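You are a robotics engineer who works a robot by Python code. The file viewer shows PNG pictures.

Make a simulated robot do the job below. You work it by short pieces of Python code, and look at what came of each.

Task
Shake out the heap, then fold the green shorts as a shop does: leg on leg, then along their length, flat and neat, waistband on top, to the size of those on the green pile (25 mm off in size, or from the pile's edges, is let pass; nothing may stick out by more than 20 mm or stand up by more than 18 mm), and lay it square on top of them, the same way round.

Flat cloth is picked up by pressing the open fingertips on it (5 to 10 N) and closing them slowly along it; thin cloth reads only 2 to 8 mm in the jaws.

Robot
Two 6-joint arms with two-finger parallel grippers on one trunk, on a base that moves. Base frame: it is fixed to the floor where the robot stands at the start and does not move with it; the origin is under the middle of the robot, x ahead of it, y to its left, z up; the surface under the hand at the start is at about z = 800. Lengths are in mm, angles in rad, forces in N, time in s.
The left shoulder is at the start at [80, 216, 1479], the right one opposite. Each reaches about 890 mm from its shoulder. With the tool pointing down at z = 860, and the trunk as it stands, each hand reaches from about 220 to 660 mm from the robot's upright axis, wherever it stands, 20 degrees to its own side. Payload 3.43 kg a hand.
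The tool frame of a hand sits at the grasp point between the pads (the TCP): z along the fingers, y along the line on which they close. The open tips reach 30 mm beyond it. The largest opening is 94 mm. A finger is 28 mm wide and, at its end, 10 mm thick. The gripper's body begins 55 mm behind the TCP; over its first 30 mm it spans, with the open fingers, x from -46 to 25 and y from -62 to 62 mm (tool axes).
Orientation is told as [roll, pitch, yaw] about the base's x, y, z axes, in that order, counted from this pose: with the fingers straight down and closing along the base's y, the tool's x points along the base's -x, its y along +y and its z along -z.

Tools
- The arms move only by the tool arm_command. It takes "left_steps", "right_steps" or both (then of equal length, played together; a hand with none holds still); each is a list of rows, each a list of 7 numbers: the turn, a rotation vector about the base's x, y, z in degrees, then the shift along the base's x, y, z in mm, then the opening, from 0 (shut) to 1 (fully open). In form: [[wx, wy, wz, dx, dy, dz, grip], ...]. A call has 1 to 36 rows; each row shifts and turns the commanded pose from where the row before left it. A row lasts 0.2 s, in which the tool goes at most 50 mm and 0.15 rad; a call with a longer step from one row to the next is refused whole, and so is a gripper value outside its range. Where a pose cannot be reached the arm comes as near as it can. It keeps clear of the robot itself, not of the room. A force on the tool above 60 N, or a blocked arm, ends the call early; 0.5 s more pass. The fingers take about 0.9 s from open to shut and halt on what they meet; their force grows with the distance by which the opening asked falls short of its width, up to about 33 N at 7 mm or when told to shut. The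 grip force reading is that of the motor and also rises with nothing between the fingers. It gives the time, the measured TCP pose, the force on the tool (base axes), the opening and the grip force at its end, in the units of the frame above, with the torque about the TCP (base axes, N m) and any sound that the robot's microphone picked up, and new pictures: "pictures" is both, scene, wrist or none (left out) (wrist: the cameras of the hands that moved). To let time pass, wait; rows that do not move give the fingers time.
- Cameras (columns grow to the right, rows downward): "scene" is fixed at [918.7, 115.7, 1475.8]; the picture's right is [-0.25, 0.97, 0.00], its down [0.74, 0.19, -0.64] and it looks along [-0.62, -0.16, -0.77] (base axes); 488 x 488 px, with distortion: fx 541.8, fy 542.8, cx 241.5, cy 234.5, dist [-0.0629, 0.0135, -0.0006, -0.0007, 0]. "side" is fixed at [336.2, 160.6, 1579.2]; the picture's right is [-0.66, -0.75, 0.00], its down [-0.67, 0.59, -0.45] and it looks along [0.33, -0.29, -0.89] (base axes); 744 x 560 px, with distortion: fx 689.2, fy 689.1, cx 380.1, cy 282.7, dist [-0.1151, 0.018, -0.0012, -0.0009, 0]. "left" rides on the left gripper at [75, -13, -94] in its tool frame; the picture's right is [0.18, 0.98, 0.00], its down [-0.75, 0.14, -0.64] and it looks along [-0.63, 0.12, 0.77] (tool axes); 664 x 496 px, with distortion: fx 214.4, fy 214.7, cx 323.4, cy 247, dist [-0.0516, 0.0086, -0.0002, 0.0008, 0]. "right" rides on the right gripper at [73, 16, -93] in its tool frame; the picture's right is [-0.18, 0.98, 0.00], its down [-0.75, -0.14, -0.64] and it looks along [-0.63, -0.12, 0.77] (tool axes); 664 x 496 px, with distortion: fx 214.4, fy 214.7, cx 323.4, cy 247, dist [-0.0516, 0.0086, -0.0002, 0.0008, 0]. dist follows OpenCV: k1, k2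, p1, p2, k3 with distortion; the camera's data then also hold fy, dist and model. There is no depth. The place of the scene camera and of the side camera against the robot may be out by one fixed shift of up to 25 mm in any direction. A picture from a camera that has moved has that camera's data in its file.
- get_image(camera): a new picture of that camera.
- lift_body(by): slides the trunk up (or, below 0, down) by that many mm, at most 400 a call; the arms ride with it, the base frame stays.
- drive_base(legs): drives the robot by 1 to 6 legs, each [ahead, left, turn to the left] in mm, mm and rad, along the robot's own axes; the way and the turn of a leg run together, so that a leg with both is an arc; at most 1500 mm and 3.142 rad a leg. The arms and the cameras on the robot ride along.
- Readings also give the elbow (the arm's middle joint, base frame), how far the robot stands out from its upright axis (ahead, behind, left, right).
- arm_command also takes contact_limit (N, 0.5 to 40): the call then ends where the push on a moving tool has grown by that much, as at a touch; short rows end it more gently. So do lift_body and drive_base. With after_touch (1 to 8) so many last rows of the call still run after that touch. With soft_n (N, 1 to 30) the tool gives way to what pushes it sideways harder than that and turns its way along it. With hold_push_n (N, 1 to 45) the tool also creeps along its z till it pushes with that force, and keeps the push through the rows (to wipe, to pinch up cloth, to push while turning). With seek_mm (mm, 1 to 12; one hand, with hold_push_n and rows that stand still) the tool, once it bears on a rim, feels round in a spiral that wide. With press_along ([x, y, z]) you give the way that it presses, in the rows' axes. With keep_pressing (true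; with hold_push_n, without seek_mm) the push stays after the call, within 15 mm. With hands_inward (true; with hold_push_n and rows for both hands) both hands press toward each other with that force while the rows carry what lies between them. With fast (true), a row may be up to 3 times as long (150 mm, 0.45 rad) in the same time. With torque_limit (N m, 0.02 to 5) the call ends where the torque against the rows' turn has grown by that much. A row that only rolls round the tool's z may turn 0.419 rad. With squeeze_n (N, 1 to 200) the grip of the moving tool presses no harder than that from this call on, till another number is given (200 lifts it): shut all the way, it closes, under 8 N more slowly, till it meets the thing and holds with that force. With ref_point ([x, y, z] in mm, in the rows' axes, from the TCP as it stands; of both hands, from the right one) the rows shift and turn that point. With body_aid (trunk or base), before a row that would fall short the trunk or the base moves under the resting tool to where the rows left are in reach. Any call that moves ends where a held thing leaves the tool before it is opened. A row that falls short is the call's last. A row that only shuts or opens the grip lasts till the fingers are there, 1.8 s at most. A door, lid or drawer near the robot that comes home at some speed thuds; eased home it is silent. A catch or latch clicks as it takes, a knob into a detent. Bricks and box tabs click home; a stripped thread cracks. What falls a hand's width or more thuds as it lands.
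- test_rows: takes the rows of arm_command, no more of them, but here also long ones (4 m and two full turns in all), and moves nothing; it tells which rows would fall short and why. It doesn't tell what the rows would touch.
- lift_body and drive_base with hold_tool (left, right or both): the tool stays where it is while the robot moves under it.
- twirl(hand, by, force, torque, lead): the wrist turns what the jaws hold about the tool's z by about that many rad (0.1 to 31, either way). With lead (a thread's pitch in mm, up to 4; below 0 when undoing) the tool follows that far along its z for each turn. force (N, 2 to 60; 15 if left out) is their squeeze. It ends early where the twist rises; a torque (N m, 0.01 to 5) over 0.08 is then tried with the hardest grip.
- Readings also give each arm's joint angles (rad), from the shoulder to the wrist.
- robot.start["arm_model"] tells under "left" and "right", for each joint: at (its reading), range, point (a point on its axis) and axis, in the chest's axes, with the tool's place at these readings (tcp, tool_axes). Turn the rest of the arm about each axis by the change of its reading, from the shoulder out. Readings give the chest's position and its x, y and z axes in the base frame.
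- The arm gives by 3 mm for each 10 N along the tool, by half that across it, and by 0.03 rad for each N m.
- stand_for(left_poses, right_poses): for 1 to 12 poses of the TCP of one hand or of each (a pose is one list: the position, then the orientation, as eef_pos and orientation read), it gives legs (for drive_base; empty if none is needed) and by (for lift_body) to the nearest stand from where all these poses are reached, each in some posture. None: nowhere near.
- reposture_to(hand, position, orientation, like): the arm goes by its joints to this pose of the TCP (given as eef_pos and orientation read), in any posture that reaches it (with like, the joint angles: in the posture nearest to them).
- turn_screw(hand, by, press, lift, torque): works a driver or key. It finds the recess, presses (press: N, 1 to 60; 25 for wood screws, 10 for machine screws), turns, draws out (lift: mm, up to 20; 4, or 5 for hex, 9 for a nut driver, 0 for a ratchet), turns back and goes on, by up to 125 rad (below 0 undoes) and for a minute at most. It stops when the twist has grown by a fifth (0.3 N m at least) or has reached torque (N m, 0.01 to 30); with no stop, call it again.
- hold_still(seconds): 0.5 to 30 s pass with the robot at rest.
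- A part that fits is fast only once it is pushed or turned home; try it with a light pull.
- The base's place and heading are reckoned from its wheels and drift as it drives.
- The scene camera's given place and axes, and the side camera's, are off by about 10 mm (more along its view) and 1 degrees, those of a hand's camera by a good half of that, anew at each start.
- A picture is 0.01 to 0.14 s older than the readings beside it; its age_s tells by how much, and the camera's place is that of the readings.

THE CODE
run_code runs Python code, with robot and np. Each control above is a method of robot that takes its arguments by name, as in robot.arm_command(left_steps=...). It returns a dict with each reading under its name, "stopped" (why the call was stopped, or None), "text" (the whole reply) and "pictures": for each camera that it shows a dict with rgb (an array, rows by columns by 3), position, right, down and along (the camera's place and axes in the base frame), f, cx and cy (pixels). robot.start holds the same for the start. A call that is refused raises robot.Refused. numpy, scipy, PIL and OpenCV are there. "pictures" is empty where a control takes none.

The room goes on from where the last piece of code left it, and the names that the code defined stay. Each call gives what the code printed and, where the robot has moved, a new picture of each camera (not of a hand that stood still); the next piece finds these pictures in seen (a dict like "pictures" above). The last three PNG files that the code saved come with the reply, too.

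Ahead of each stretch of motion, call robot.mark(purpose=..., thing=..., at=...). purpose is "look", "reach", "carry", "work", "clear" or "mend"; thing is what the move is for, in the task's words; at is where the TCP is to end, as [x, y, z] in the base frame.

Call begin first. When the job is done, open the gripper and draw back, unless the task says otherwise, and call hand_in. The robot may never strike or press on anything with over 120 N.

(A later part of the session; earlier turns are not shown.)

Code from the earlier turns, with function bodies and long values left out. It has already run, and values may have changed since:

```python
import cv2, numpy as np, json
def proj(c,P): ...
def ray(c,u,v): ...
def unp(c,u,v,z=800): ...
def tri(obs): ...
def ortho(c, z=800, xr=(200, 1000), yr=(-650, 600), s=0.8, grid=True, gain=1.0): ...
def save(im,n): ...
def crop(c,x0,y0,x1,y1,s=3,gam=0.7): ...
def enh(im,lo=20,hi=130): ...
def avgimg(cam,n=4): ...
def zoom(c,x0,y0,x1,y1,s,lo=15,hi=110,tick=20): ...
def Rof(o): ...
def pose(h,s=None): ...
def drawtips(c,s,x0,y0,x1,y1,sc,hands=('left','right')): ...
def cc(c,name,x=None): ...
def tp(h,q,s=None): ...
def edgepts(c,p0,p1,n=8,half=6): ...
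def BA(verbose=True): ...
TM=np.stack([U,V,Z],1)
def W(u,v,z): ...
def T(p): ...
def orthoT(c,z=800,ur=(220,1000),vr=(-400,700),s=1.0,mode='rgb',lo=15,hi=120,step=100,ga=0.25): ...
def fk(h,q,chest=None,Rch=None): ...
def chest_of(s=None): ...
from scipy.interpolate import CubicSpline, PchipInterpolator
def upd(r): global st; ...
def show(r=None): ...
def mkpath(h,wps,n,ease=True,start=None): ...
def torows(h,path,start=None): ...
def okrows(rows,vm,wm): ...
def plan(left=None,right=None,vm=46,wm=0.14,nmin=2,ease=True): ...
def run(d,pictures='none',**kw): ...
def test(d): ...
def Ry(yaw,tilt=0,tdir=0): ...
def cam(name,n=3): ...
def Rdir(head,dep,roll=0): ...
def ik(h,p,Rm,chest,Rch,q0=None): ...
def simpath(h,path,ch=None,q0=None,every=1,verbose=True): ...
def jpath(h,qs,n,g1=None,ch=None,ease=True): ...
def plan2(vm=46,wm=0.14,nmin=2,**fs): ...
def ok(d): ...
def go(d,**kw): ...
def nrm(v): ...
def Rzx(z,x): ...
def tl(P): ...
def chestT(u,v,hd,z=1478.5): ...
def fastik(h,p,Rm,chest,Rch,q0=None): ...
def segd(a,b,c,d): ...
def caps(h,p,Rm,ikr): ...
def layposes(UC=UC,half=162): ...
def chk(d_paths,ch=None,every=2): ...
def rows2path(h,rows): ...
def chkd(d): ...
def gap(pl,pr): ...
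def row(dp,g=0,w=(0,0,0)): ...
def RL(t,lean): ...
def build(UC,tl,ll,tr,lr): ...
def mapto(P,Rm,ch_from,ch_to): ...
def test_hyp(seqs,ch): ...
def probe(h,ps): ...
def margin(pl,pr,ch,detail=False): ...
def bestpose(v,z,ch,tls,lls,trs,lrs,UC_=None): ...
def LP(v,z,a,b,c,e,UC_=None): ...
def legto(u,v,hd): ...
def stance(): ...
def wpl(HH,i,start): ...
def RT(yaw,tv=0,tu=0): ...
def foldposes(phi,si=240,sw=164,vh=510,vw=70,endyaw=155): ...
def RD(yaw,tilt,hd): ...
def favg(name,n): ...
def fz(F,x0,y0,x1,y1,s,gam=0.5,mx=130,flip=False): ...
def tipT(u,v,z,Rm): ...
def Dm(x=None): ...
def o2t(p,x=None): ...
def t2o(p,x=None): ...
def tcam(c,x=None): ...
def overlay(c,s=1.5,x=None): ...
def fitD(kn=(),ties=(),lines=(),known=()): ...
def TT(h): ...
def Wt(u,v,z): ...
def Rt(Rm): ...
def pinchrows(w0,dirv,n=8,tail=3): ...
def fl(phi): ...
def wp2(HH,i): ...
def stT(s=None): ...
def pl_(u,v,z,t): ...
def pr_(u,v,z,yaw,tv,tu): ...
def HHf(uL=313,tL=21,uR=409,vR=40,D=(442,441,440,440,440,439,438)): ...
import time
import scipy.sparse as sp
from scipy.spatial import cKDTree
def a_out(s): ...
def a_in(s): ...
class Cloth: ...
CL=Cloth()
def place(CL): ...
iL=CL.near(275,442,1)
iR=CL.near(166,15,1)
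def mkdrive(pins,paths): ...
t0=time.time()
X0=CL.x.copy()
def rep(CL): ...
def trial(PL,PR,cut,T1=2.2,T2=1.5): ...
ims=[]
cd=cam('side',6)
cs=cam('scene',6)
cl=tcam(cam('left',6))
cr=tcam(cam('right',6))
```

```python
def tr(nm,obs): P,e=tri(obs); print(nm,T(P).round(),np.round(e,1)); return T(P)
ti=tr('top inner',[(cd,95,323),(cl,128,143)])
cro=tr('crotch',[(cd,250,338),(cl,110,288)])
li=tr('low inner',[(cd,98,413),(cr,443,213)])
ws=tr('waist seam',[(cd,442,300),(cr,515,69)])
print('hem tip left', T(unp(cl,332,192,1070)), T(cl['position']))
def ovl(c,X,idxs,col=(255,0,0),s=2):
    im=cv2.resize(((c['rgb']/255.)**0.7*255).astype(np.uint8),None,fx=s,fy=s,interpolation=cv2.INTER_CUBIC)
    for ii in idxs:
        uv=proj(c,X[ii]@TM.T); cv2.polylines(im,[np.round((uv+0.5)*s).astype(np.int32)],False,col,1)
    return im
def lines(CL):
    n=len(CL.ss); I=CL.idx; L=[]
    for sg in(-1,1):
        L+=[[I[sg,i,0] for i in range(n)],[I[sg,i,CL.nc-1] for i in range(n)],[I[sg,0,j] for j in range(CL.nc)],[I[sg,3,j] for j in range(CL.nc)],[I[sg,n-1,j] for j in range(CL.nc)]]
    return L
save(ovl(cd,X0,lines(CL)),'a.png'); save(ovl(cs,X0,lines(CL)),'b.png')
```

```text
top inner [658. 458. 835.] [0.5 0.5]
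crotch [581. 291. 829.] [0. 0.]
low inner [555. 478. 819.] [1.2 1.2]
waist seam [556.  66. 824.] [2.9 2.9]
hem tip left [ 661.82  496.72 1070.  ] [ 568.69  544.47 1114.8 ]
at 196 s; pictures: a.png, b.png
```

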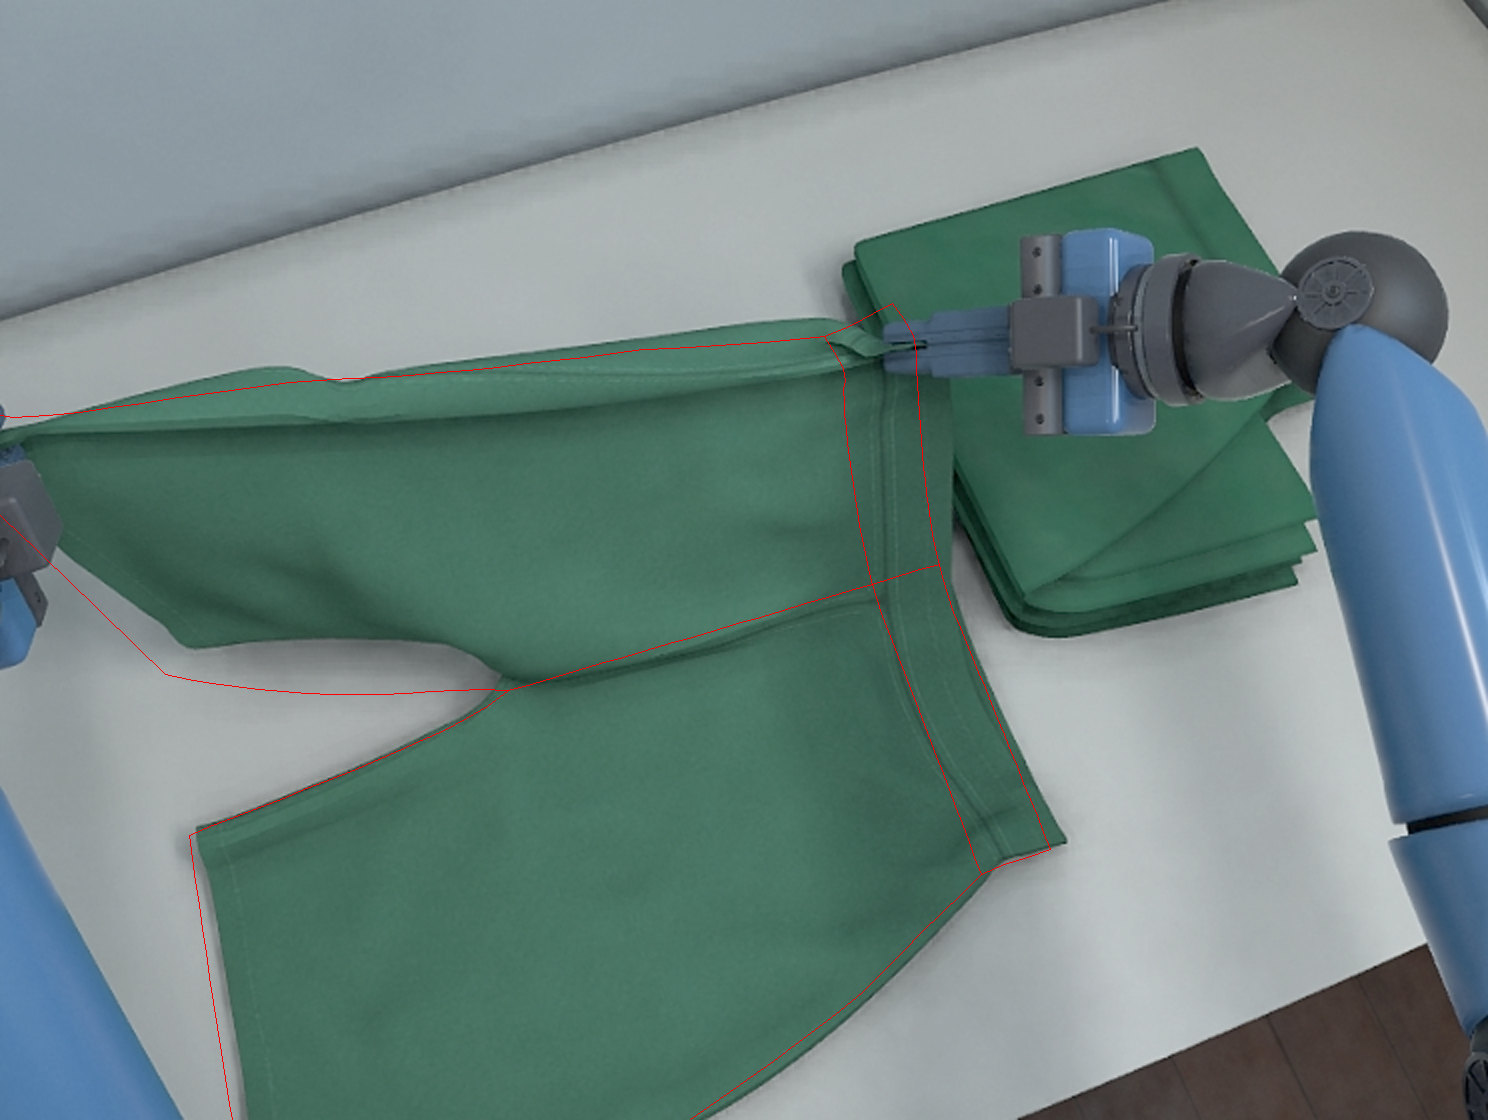

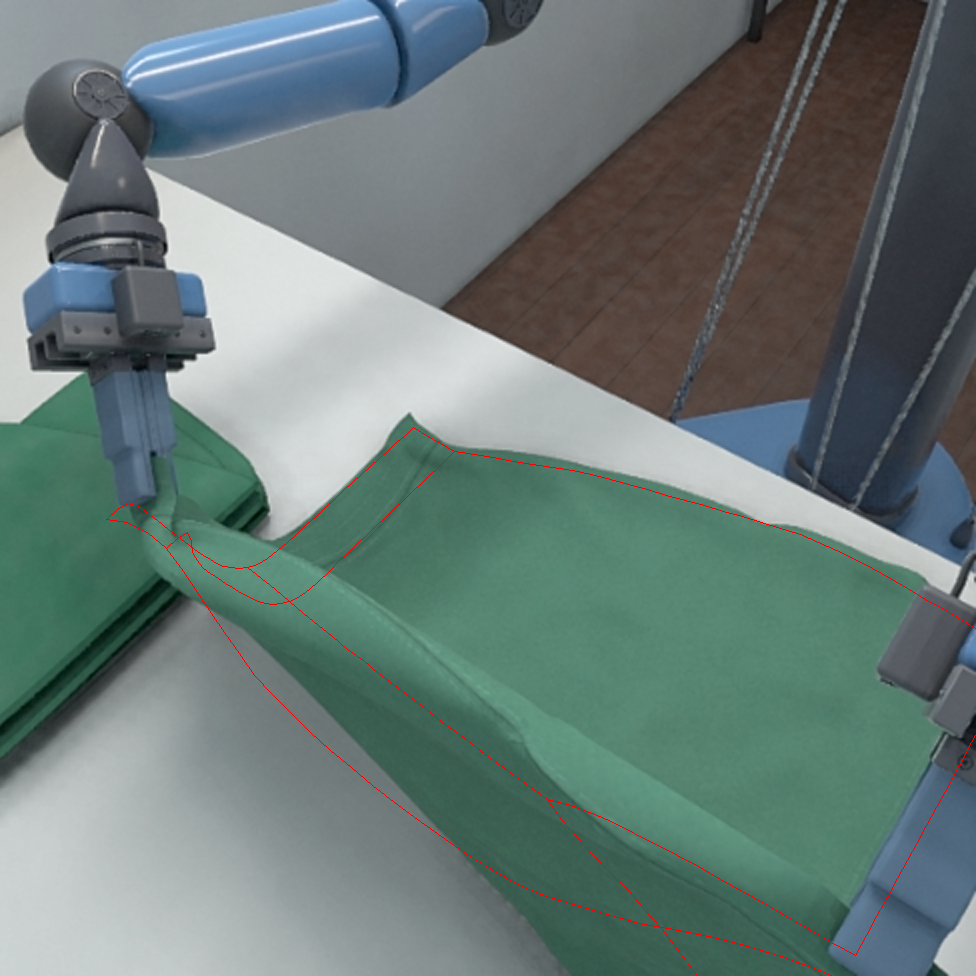

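```python
src_fix=None
def a_in(s): return np.interp(s,[0,268,285,310,360,466],[0,0,10,17,23,30])
def a_out(s): return np.interp(s,[0,40,80,130,180,230,268,300,350,466],[184,184,203,228,245,261,273,282,286,281])
def setup(c=14,shear=0.25,mu=0.6,muc=0.5,st_=0.02,aR=164,aL=266,sL=438):
    global CL,iL,iR,X0
    CL=Cloth(c=c,shear=shear); CL.mu=mu; CL.muc=muc; CL.ks=9810*300/st_; place(CL)
    iL=CL.near(aL,sL,1); iR=CL.near(aR,28,1)
    CL.run(1.5,mkdrive([iL,iR],[[(830,455,920),(750,463,1015),(662,470,1064)],[(715,45,880),(675,42,935),(630,40,968)]]))
    CL.run(0.6,mkdrive([iL,iR],[[(662,470,1064)],[(630,40,968)]])); X0=CL.x.copy(); print('P0',CL.uv[iL],CL.uv[iR],end=' '); rep(CL)
PLo=[(587,470,1072),(564,472,1047),(502,473,1007),(431,474,956),(368,473,902),(313,467,826)]; PRo=[(575,40,972),(561,40,957),(524,40,933),(480,40,903),(442,40,871),(409,40,826)]
ims=[]
for kw in [dict(),dict(c=20,shear=0.05,mu=0.9,muc=0.9),dict(c=10,shear=1,mu=0.9,muc=0.9,aL=252)]:
    setup(**kw); ims.append(trial(PLo,PRo,4))
save(np.hstack(ims),'a.png')
```

```text
P0 [[268.1  437.71]] [[163.56  28.21]] crotch [584. 290. 805.]; topinner [656. 479. 818.]; lowinner [563. 489. 802.]; waistc [568.  22. 812.]; lowout [313. 501. 802.]; topout [ 682.  492. 1055.]; 
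crotch [581. 288. 809.]; topinner [556. 480. 807.]; lowinner [563. 489. 802.]; waistc [570.  22. 803.]; lowout [313. 501. 802.]; topout [443. 500. 945.]; 
crotch [573. 289. 819.]; topinner [544. 487. 807.]; lowinner [563. 489. 802.]; waistc [570.  22. 804.]; lowout [313. 501. 802.]; topout [293. 486. 802.]; 

P0 [[268.1  437.71]] [[163.56  28.21]] crotch [584. 290. 802.]; topinner [638. 483. 819.]; lowinner [563. 489. 802.]; waistc [568.  23. 815.]; lowout [313. 501. 802.]; topout [ 686.  486. 1058.]; 
crotch [584. 290. 802.]; topinner [574. 484. 805.]; lowinner [563. 489. 802.]; waistc [570.  22. 803.]; lowout [313. 501. 802.]; topout [452. 495. 957.]; 
crotch [583. 289. 804.]; topinner [553. 487. 807.]; lowinner [563. 489. 802.]; waistc [566.  22. 811.]; lowout [313. 501. 802.]; topout [303. 489. 807.]; 

P0 [[253.99 437.71]] [[163.56  28.21]] crotch [583. 295. 822.]; topinner [665. 479. 834.]; lowinner [563. 489. 802.]; waistc [576.  27. 810.]; lowout [313. 501. 802.]; topout [ 669.  493. 1033.]; 
crotch [556. 289. 823.]; topinner [534. 480. 807.]; lowinner [563. 489. 802.]; waistc [578.  27. 802.]; lowout [313. 501. 802.]; topout [434. 496. 924.]; 
crotch [552. 289. 821.]; topinner [522. 485. 807.]; lowinner [563. 489. 802.]; waistc [564.  27. 812.]; lowout [313. 501. 802.]; topout [326. 488. 811.];
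at 196 s; pictures: a.png
```

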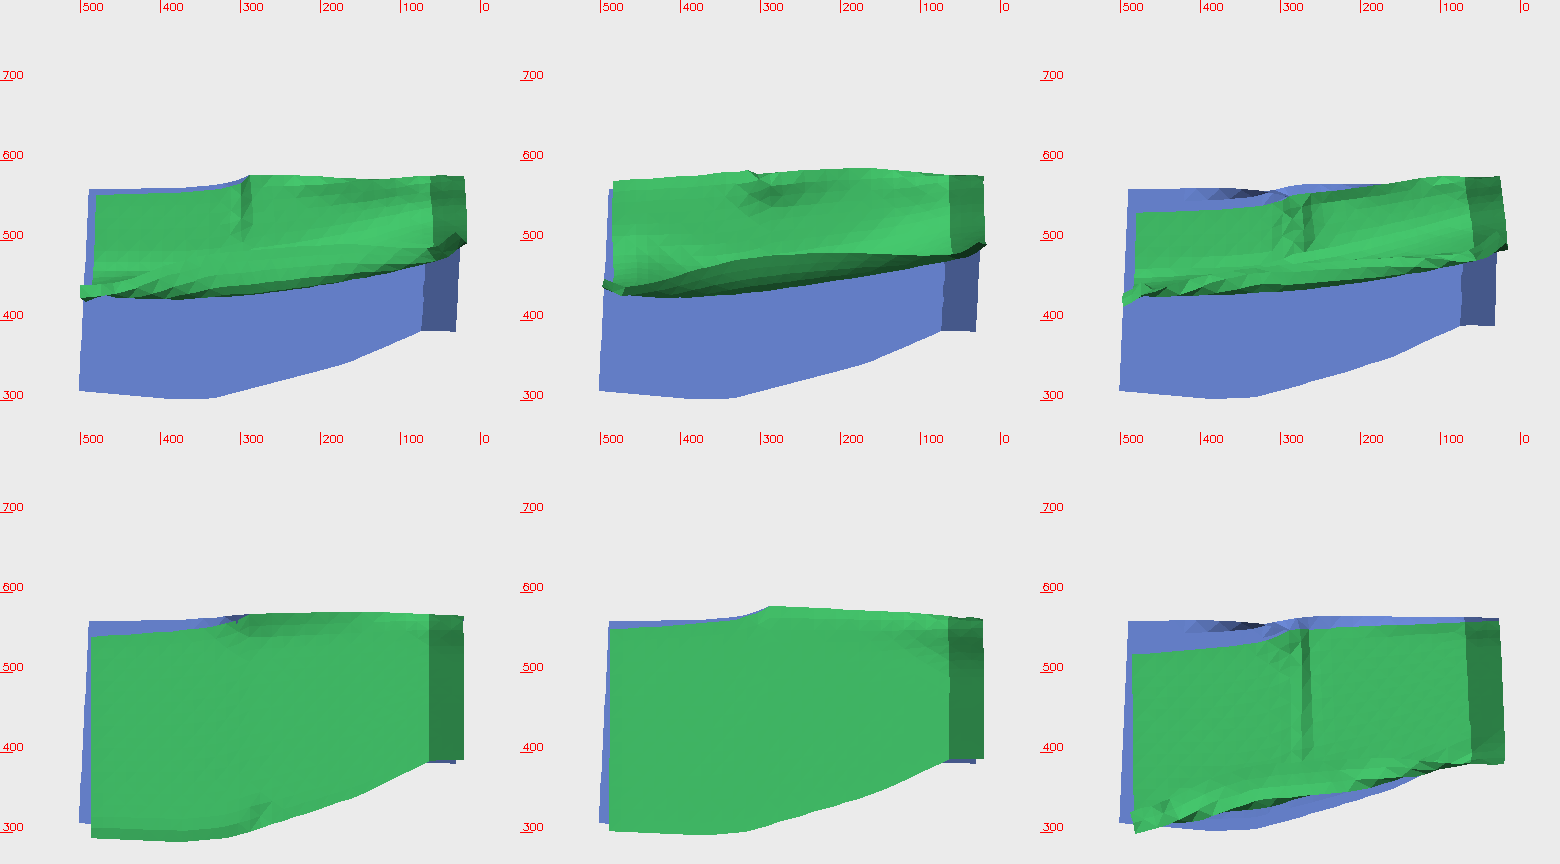

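```python
PLa=[(612,468,1018),(556,469,972),(497,469,930),(438,469,893),(380,467,858),(326,464,826)]; PRa=[(598,48,938),(563,52,908),(525,53,882),(487,53,862),(449,53,843),(412,52,826)]
PLb=[(635,466,1005),(582,468,948),(515,469,900),(448,469,868),(385,467,846),(326,464,826)]; PRb=[(612,48,932),(577,52,897),(535,53,868),(492,53,850),(451,53,837),(412,52,826)]
ims=[]
for kw in [dict(c=13,shear=1,mu=0.9,muc=0.9,aL=252),dict(c=18,shear=0.5,mu=0.7,muc=0.7,aL=252)]:
    setup(**kw); ims.append(trial(PLa,PRa,4)); ims.append(trial(PLb,PRb,4))
save(np.hstack(ims),'a.png')
```

```text
P0 [[253.99 437.71]] [[163.56  28.21]] crotch [582. 294. 822.]; topinner [667. 478. 834.]; lowinner [563. 489. 802.]; waistc [575.  27. 811.]; lowout [313. 501. 802.]; topout [ 671.  493. 1034.]; 
crotch [586. 293. 802.]; topinner [610. 485. 802.]; lowinner [563. 489. 802.]; waistc [577.  26. 802.]; lowout [313. 501. 802.]; topout [448. 496. 867.]; 
crotch [580. 293. 815.]; topinner [552. 491. 807.]; lowinner [563. 489. 802.]; waistc [577.  26. 803.]; lowout [313. 501. 802.]; topout [301. 492. 804.]; 

crotch [586. 293. 802.]; topinner [639. 481. 802.]; lowinner [563. 489. 802.]; waistc [576.  26. 802.]; lowout [313. 501. 802.]; topout [462. 496. 844.]; 
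crotch [579. 293. 816.]; topinner [552. 491. 807.]; lowinner [563. 489. 802.]; waistc [576.  26. 803.]; lowout [313. 501. 802.]; topout [301. 492. 806.]; 

P0 [[253.99 437.71]] [[163.56  28.21]] crotch [583. 294. 817.]; topinner [660. 481. 833.]; lowinner [563. 489. 802.]; waistc [574.  26. 812.]; lowout [313. 501. 802.]; topout [ 682.  494. 1042.]; 
crotch [586. 292. 802.]; topinner [612. 485. 802.]; lowinner [563. 489. 802.]; waistc [575.  25. 802.]; lowout [313. 501. 802.]; topout [461. 500. 887.]; 
crotch [584. 293. 807.]; topinner [555. 491. 807.]; lowinner [563. 489. 802.]; waistc [572.  25. 810.]; lowout [313. 501. 802.]; topout [304. 493. 807.]; 

crotch [586. 292. 802.]; topinner [621. 484. 802.]; lowinner [563. 489. 802.]; waistc [574.  24. 802.]; lowout [313. 501. 802.]; topout [481. 485. 856.]; 
crotch [584. 292. 807.]; topinner [555. 491. 807.]; lowinner [563. 489. 802.]; waistc [571.  25. 810.]; lowout [313. 501. 802.]; topout [304. 493. 807.];
at 196 s; pictures: none, as the robot has not moved
```

```python
im=np.hstack(ims); print(im.shape); save(cv2.resize(im,None,fx=0.7,fy=0.7,interpolation=cv2.INTER_AREA),'b.png')
```

```text
(864, 2080, 3)
at 196 s; pictures: b.png
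```

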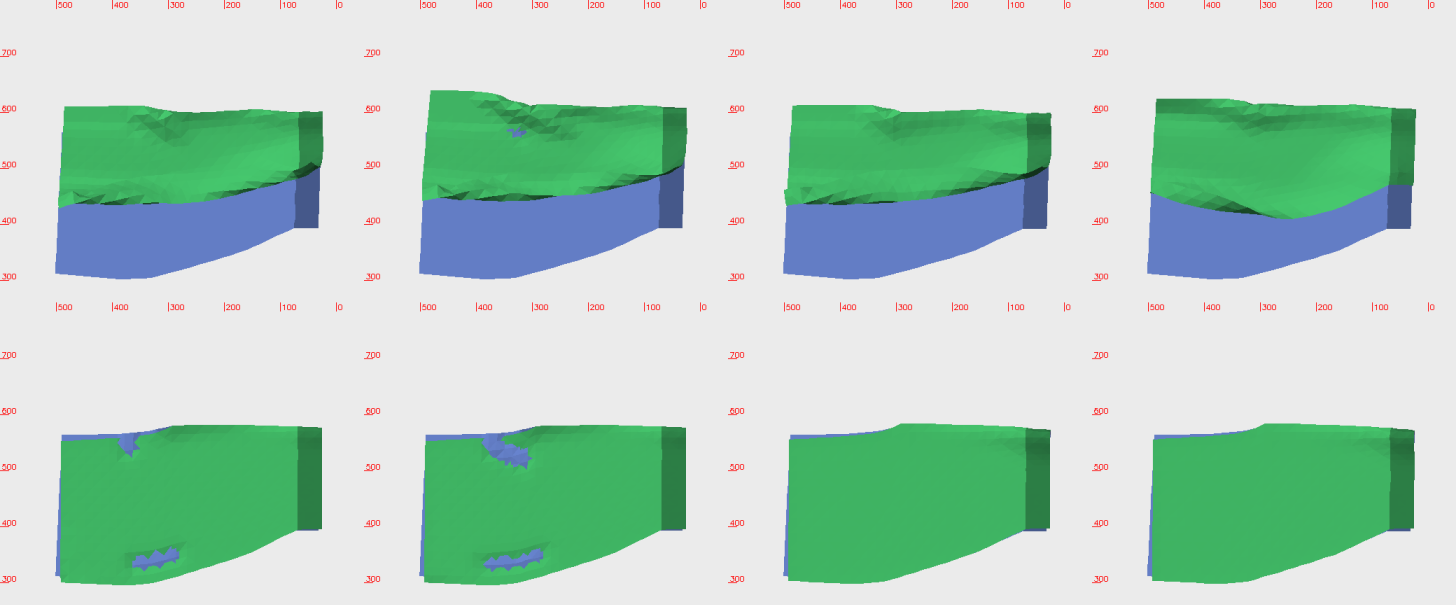

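```python
tl=[52,46,39,32,26,22]; ww=[0.18,0.37,0.55,0.72,0.88,1]
HH=[(pl_(*PLa[k],tl[k]),pr_(*PRa[k],*(np.array([70,40,46])*(1-ww[k])+np.array([153,33,8])*ww[k]))) for k in range(6)]
for L,Rr in HH: print(np.linalg.norm((L[0]+30*L[1][:,2])-(Rr[0]+30*Rr[1][:,2])).round(), margin(L,Rr,chest_of(),True))
d=plan(left=wp2(HH[:4],0),right=wp2(HH[:4],1),vm=28,wm=0.11); chkd(d)
robot.mark(purpose='work',thing='green shorts: fold leg on leg',at=[float(x) for x in HH[-1][0][0]])
r=go(d)
cd=cam('side',4); cs=cam('scene',4); cl=tcam(cam('left',3)); cr=tcam(cam('right',3))
save(orthoT(cd,812,(260,700),(-100,600),1.5,'enh'),'a.png'); save(orthoT(cs,812,(260,700),(-100,600),1.5,'enh'),'b.png')
```

```text
428.0 (np.float64(80.50563436775758), {'lefttab': 84, 'leftwall': 81})
422.0 (np.float64(65.62336351416332), {'leftj3': 105, 'lefttab': 66, 'leftwall': 80})
420.0 (np.float64(54.04371927296461), {'leftj3': 87, 'lefttab': 54, 'leftwall': 80, 'leftcol0': 85})
420.0 (np.float64(48.22089213545871), {'leftj3': 74, 'lefttab': 48, 'leftwall': 80, 'leftcol0': 54, 'rightj5': 77})
420.0 (np.float64(25.39350672341601), {'leftj3': 64, 'lefttab': 48, 'leftcol0': 25, 'rightj5': 60})
421.0 (np.float64(1.2594723053899486), {'leftcol0': 1})
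worst (np.float64(48.22089213545871), 12, {'leftj3': 74, 'lefttab': 48, 'leftwall': 80, 'leftcol0': 54, 'rightj5': 77})
13 rows: every row is in reach
left W [562.7 299.8 919.6] T [418.7 480.8 919.6] o [ 0.56  0.   -1.93] F [0.8, -0.1, 0.1] w 9.9 gf 30.5 q [ 0.3  -0.03  0.    2.17  0.06 -1.59 -1.67]
right W [ 463.8 -126.2  886.8] T [478.3  47.6 886.8] o [-0.65 -0.21  2.07] F [9.6, -2.6, 0.5] w 3.1 gf 33.2 q [-0.01  0.47  0.    1.34  0.65 -1.6  -2.45]
base [-26.4, 273.0, -0.551] chest [-24.6, 272.7, 1314.4] t 198.6
at 199 s; pictures: scene, right, left, side, a.png, b.png
```

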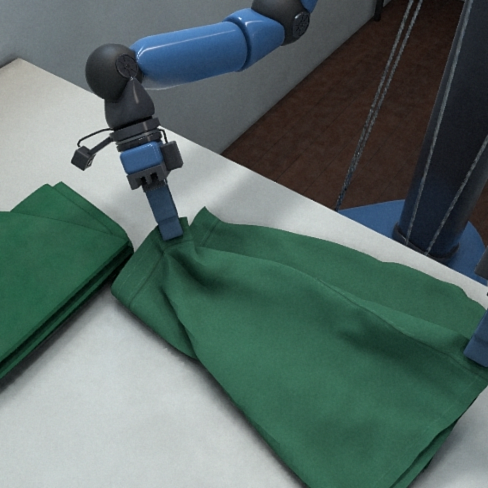

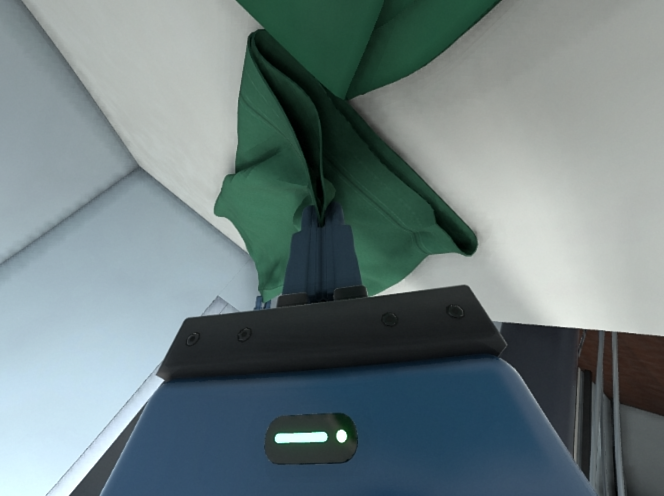

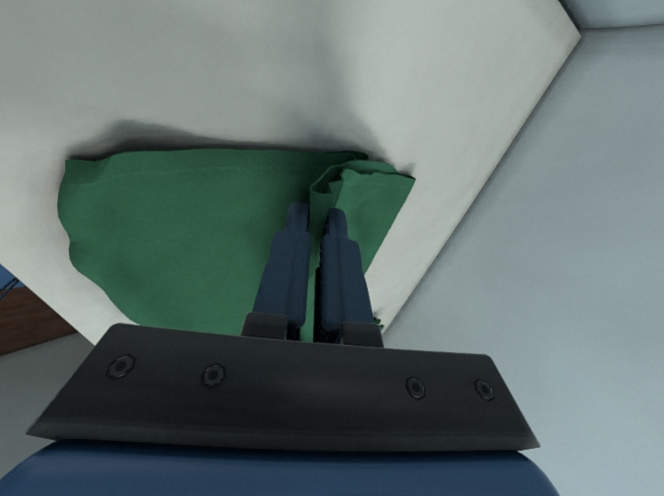

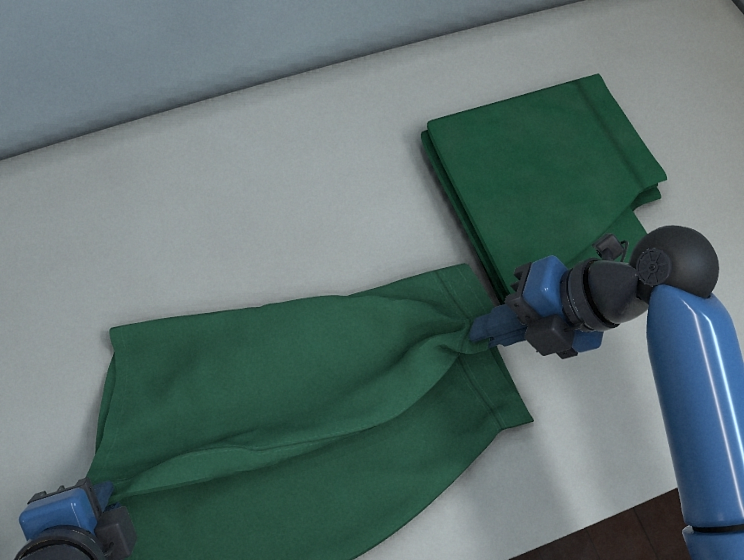

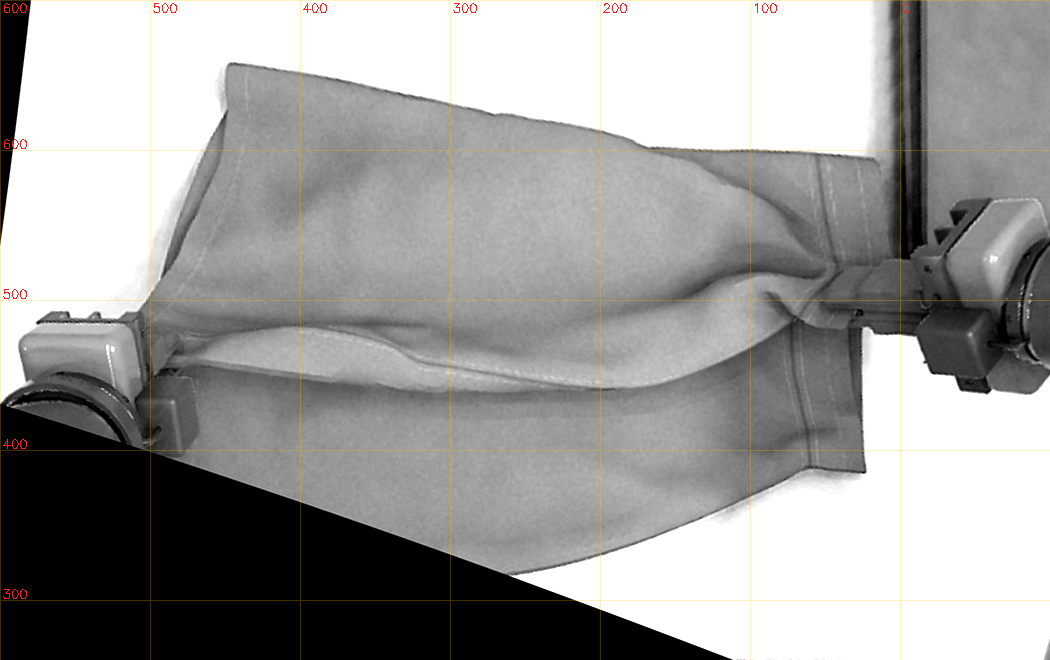

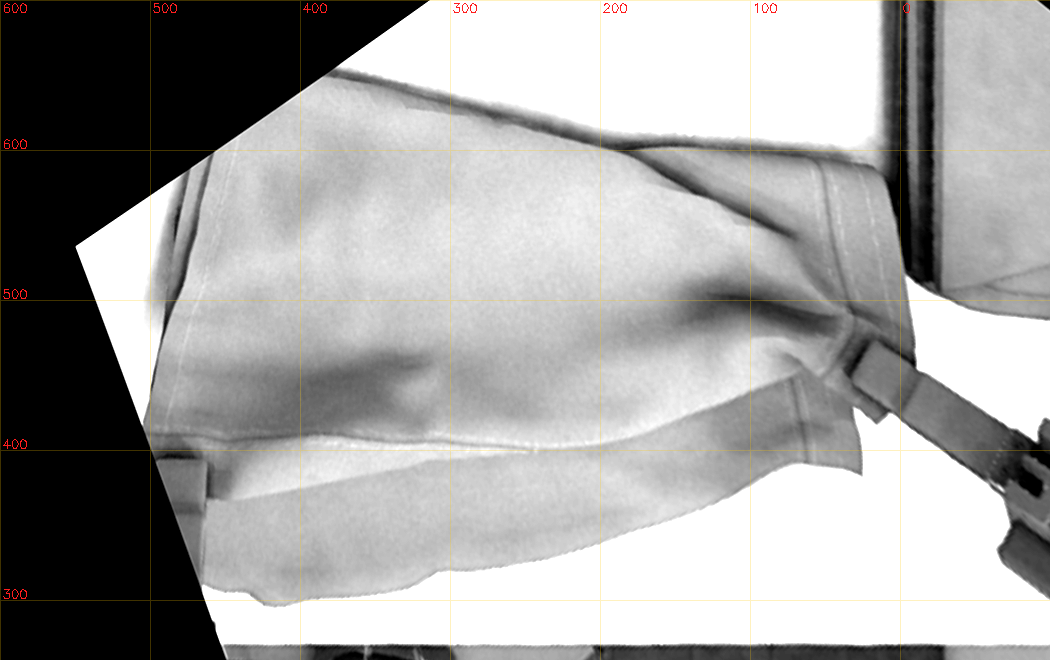

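```python
HH=[(pl_(376,478,858,26),pr_(452,50,846,143,34,12.5)),(pl_(324,473,832,21),pr_(413,47,830,153,33,8))]
for L,Rr in HH: print(np.linalg.norm((L[0]+30*L[1][:,2])-(Rr[0]+30*Rr[1][:,2])).round(), margin(L,Rr,chest_of(),True))
d=plan(left=wp2(HH,0),right=wp2(HH,1),vm=22,wm=0.10)
r=go(d)
cd=cam('side',4); cs=cam('scene',4); cl=tcam(cam('left',3)); cr=tcam(cam('right',3))
save(orthoT(cd,812,(260,700),(-100,600),1.5,'enh'),'a.png'); save(orthoT(cs,812,(260,700),(-100,600),1.5,'enh'),'b.png')
```

```text
435.0 (np.float64(23.793134876720785), {'leftj3': 63, 'lefttab': 48, 'leftcol0': 24, 'rightj5': 60})
435.0 (np.float64(1.8470305764544719), {'leftcol0': 2, 'rightj6': 41})
8 rows: every row is in reach
left W [463.3 342.7 859.9] T [310.6 485.4 859.9] o [ 0.37 -0.   -1.93] F [0.9, -0.1, -0.2] w 9.9 gf 29.8 q [ 0.36 -0.27  0.    2.26  0.06 -1.63 -1.73]
right W [ 397.4 -105.7  853.8] T [409.   43.  853.8] o [-0.58 -0.12  2.39] F [8.4, -2.6, -0.4] w 3.1 gf 32.8 q [ 0.    0.35  0.    1.46  0.6  -1.76 -2.78]
base [-26.4, 273.0, -0.551] chest [-24.5, 272.8, 1314.4] t 200.8
at 201 s; pictures: scene, right, left, side, a.png, b.png
```

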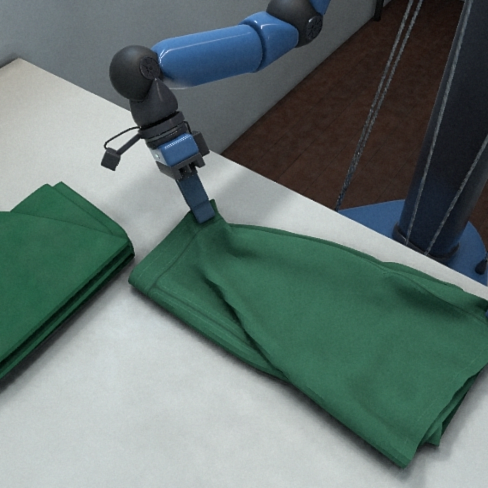

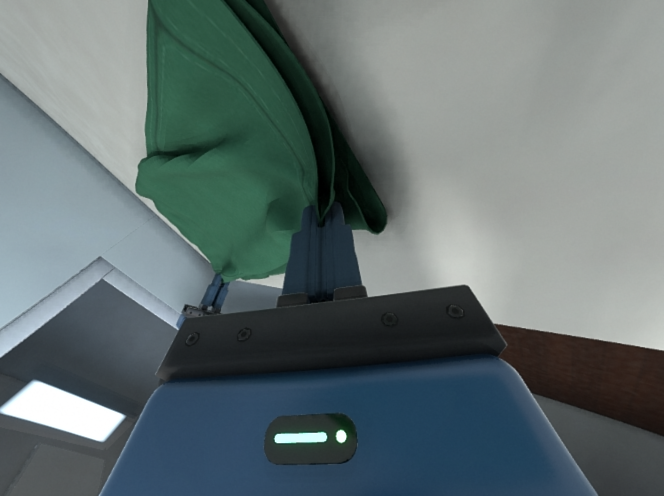

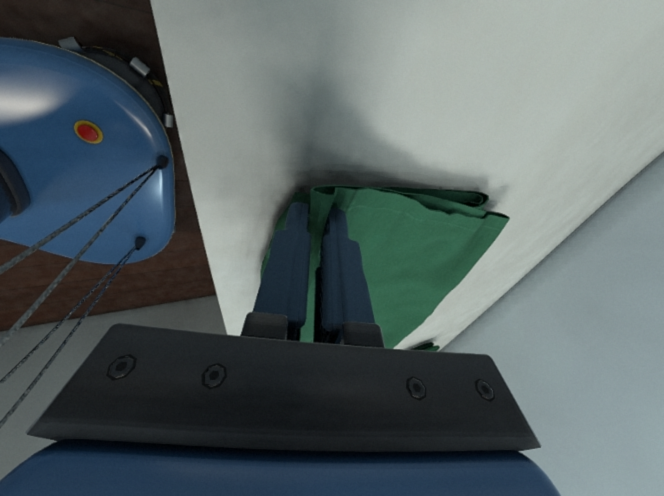

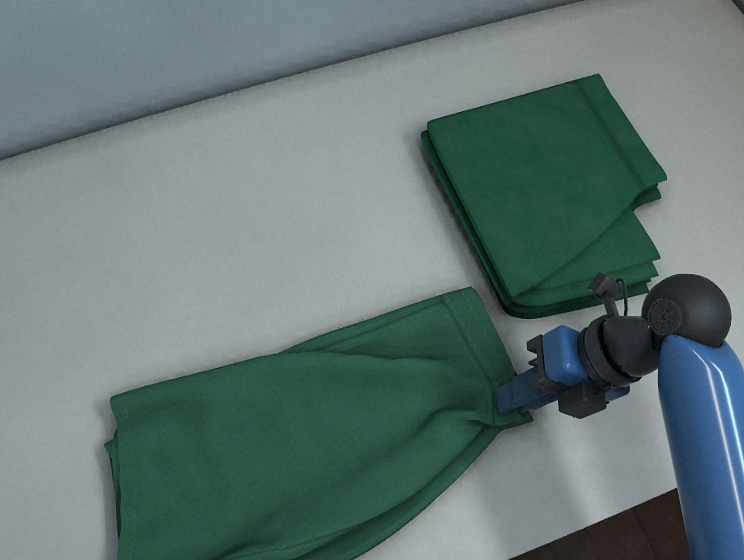

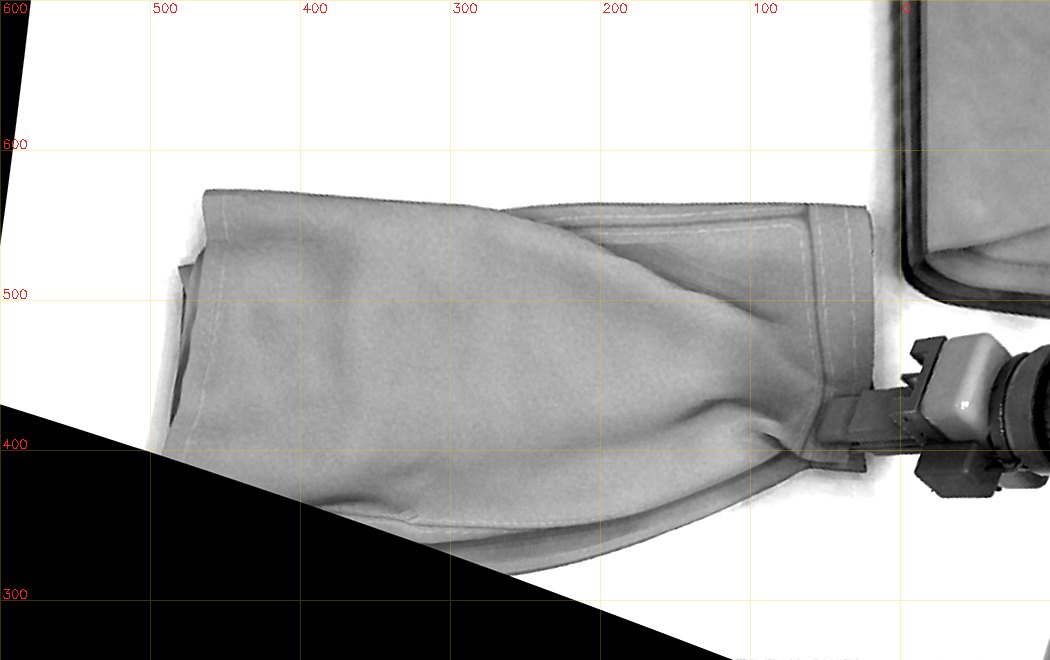

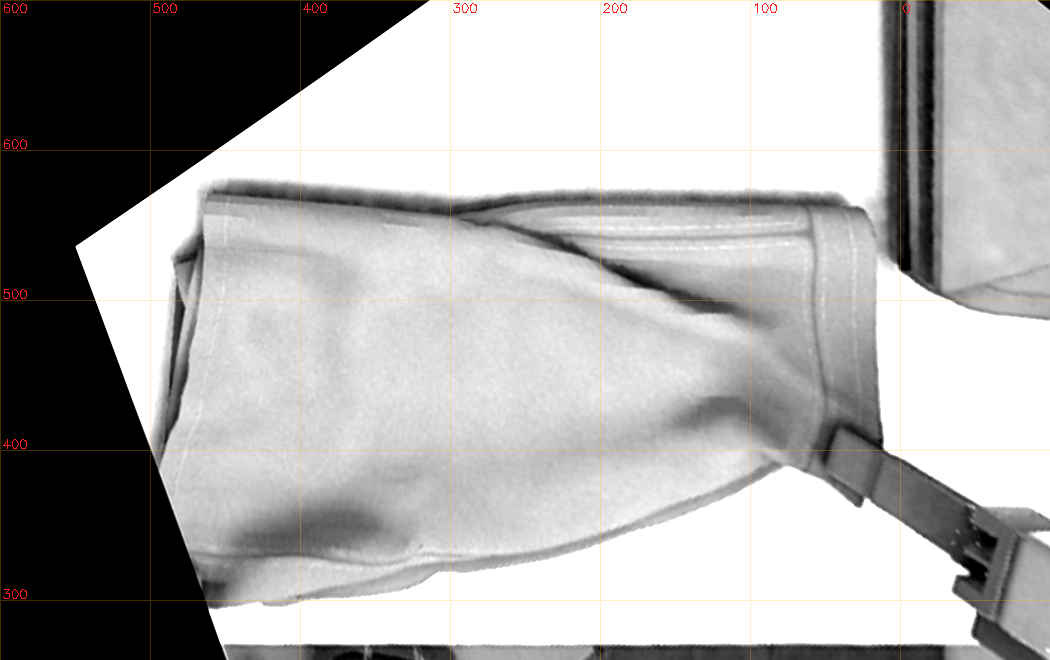

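```python
names=[(k,v.get('name'),v['rgb'].shape) for k,v in list(globals().items()) if isinstance(v,dict) and 'rgb' in v and 'position' in v]
print(names)
import os; print([f for f in os.listdir('.') if f.endswith(('png','npy','npz','pkl'))])
cd=cam('side',8); cs=cam('scene',8); cr=tcam(cam('right',6)); cl=tcam(cam('left',6))
save(zoom(cd,90,270,560,560,3,25,120),'a.png'); save(zoom(cs,110,180,488,488,3.6,25,130),'b.png'); save(zoom(cr,120,0,420,300,3.6,15,130),'c.png')
```

```text
[('S', None, (560, 744, 3)), ('C', None, (488, 488, 3)), ('R', None, (496, 664, 3)), ('c', None, (496, 664, 3)), ('Sc', None, (560, 744, 3)), ('Cc', None, (488, 488, 3)), ('Rc', None, (496, 664, 3)), ('Lc', None, (496, 664, 3)), ('L1', 'left', (496, 664, 3)), ('C1', 'scene', (488, 488, 3)), ('S1', 'side', (560, 744, 3)), ('L2', 'left', (496, 664, 3)), ('L3', 'left', (496, 664, 3)), ('L4', 'left', (496, 664, 3)), ('R5', 'right', (496, 664, 3)), ('S5', 'side', (560, 744, 3)), ('C5', 'scene', (488, 488, 3)), ('R6', 'right', (496, 664, 3)), ('C6', 'scene', (488, 488, 3)), ('L6', 'left', (496, 664, 3)), ('S6', 'side', (560, 744, 3)), ('R7', 'right', (496, 664, 3)), ('C7', 'scene', (488, 488, 3)), ('S7', 'side', (560, 744, 3)), ('C8', 'scene', (488, 488, 3)), ('S8', 'side', (560, 744, 3)), ('R9', 'right', (496, 664, 3)), ('L9', 'left', (496, 664, 3)), ('R9b', 'right', (496, 664, 3)), ('R10', 'right', (496, 664, 3)), ('L10', 'left', (496, 664, 3)), ('R11', 'right', (496, 664, 3)), ('L11', 'left', (496, 664, 3)), ('R12', 'right', (496, 664, 3)), ('L12', 'left', (496, 664, 3)), ('C12', 'scene', (488, 488, 3)), ('S12', 'side', (560, 744, 3)), ('C13', 'scene', (488, 488, 3)), ('S13', 'side', (560, 744, 3)), ('Sbg', 'side', (560, 744, 3)), ('Cbg', 'scene', (488, 488, 3)), ('S14', 'side', (560, 744, 3)),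 ('L14', 'left', (496, 664, 3)), ('C14', 'scene', (488, 488, 3)), ('S15', 'side', (560, 744, 3)), ('L15', 'left', (496, 664, 3)), ('C15', 'scene', (488, 488, 3)), ('R15', 'right', (496, 664, 3)), ('S16', 'side', (560, 744, 3)), ('L16', 'left', (496, 664, 3)), ('C16', 'scene', (488, 488, 3)), ('L17', 'left', (496, 664, 3)), ('L18', 'left', (496, 664, 3)), ('L19', 'left', (496, 664, 3)), ('L20', 'left', (496, 664, 3)), ('L21', 'left', (496, 664, 3)), ('R21', 'right', (496, 664, 3)), ('S21', 'side', (560, 744, 3)), ('C21', 'scene', (488, 488, 3)), ('L22', 'left', (496, 664, 3)), ('L23', 'left', (496, 664, 3)), ('R24', 'right', (496, 664, 3)), ('S24', 'side', (560, 744, 3)), ('S25', 'side', (560, 744, 3)), ('C25', 'scene', (488, 488, 3)), ('L25', 'left', (496, 664, 3)), ('R25', 'right', (496, 664, 3)), ('S26', 'side', (560, 744, 3)), ('C26', 'scene', (488, 488, 3)), ('L26', 'left', (496, 664, 3)), ('R26', 'right', (496, 664, 3)), ('S27', 'side', (560, 744, 3)), ('C27', 'scene', (488, 488, 3)), ('L27', 'left', (496, 664, 3)), ('R27', 'right', (496, 664, 3)), ('S28', 'side', (560, 744, 3)), ('C28', 'scene', (488, 488, 3)), ('L28', 'left', (496, 664, 3)), ('R28', 'right', (496, 664, 3)), ('S29', 'side', (560, 744, 3)), ('C29', 'scene', (488, 488, 3)), ('L29', 'left', (496, 664, 3)), ('R29', 'right', (496, 664, 3)), ('S30', 'side', (560, 744, 3)), ('C30', 'scene', (488, 488, 3)), ('L30', 'left', (496, 664, 3)), ('R30', 'right', (496, 664, 3)), ('S31', 'side', (560, 744, 3)), ('C31', 'scene', (488, 488, 3)), ('L31', 'left', (496, 664, 3)), ('R31', 'right', (496, 664, 3)), ('cs', 'scene', (488, 488, 3)), ('cd', 'side', (560, 744, 3)), ('cl', 'left', (496, 664, 3)), ('cr', 'right', (496, 664, 3))]
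['a.png', 'c.png', 'b.png']
at 201 s; pictures: a.png, b.png, c.png
```

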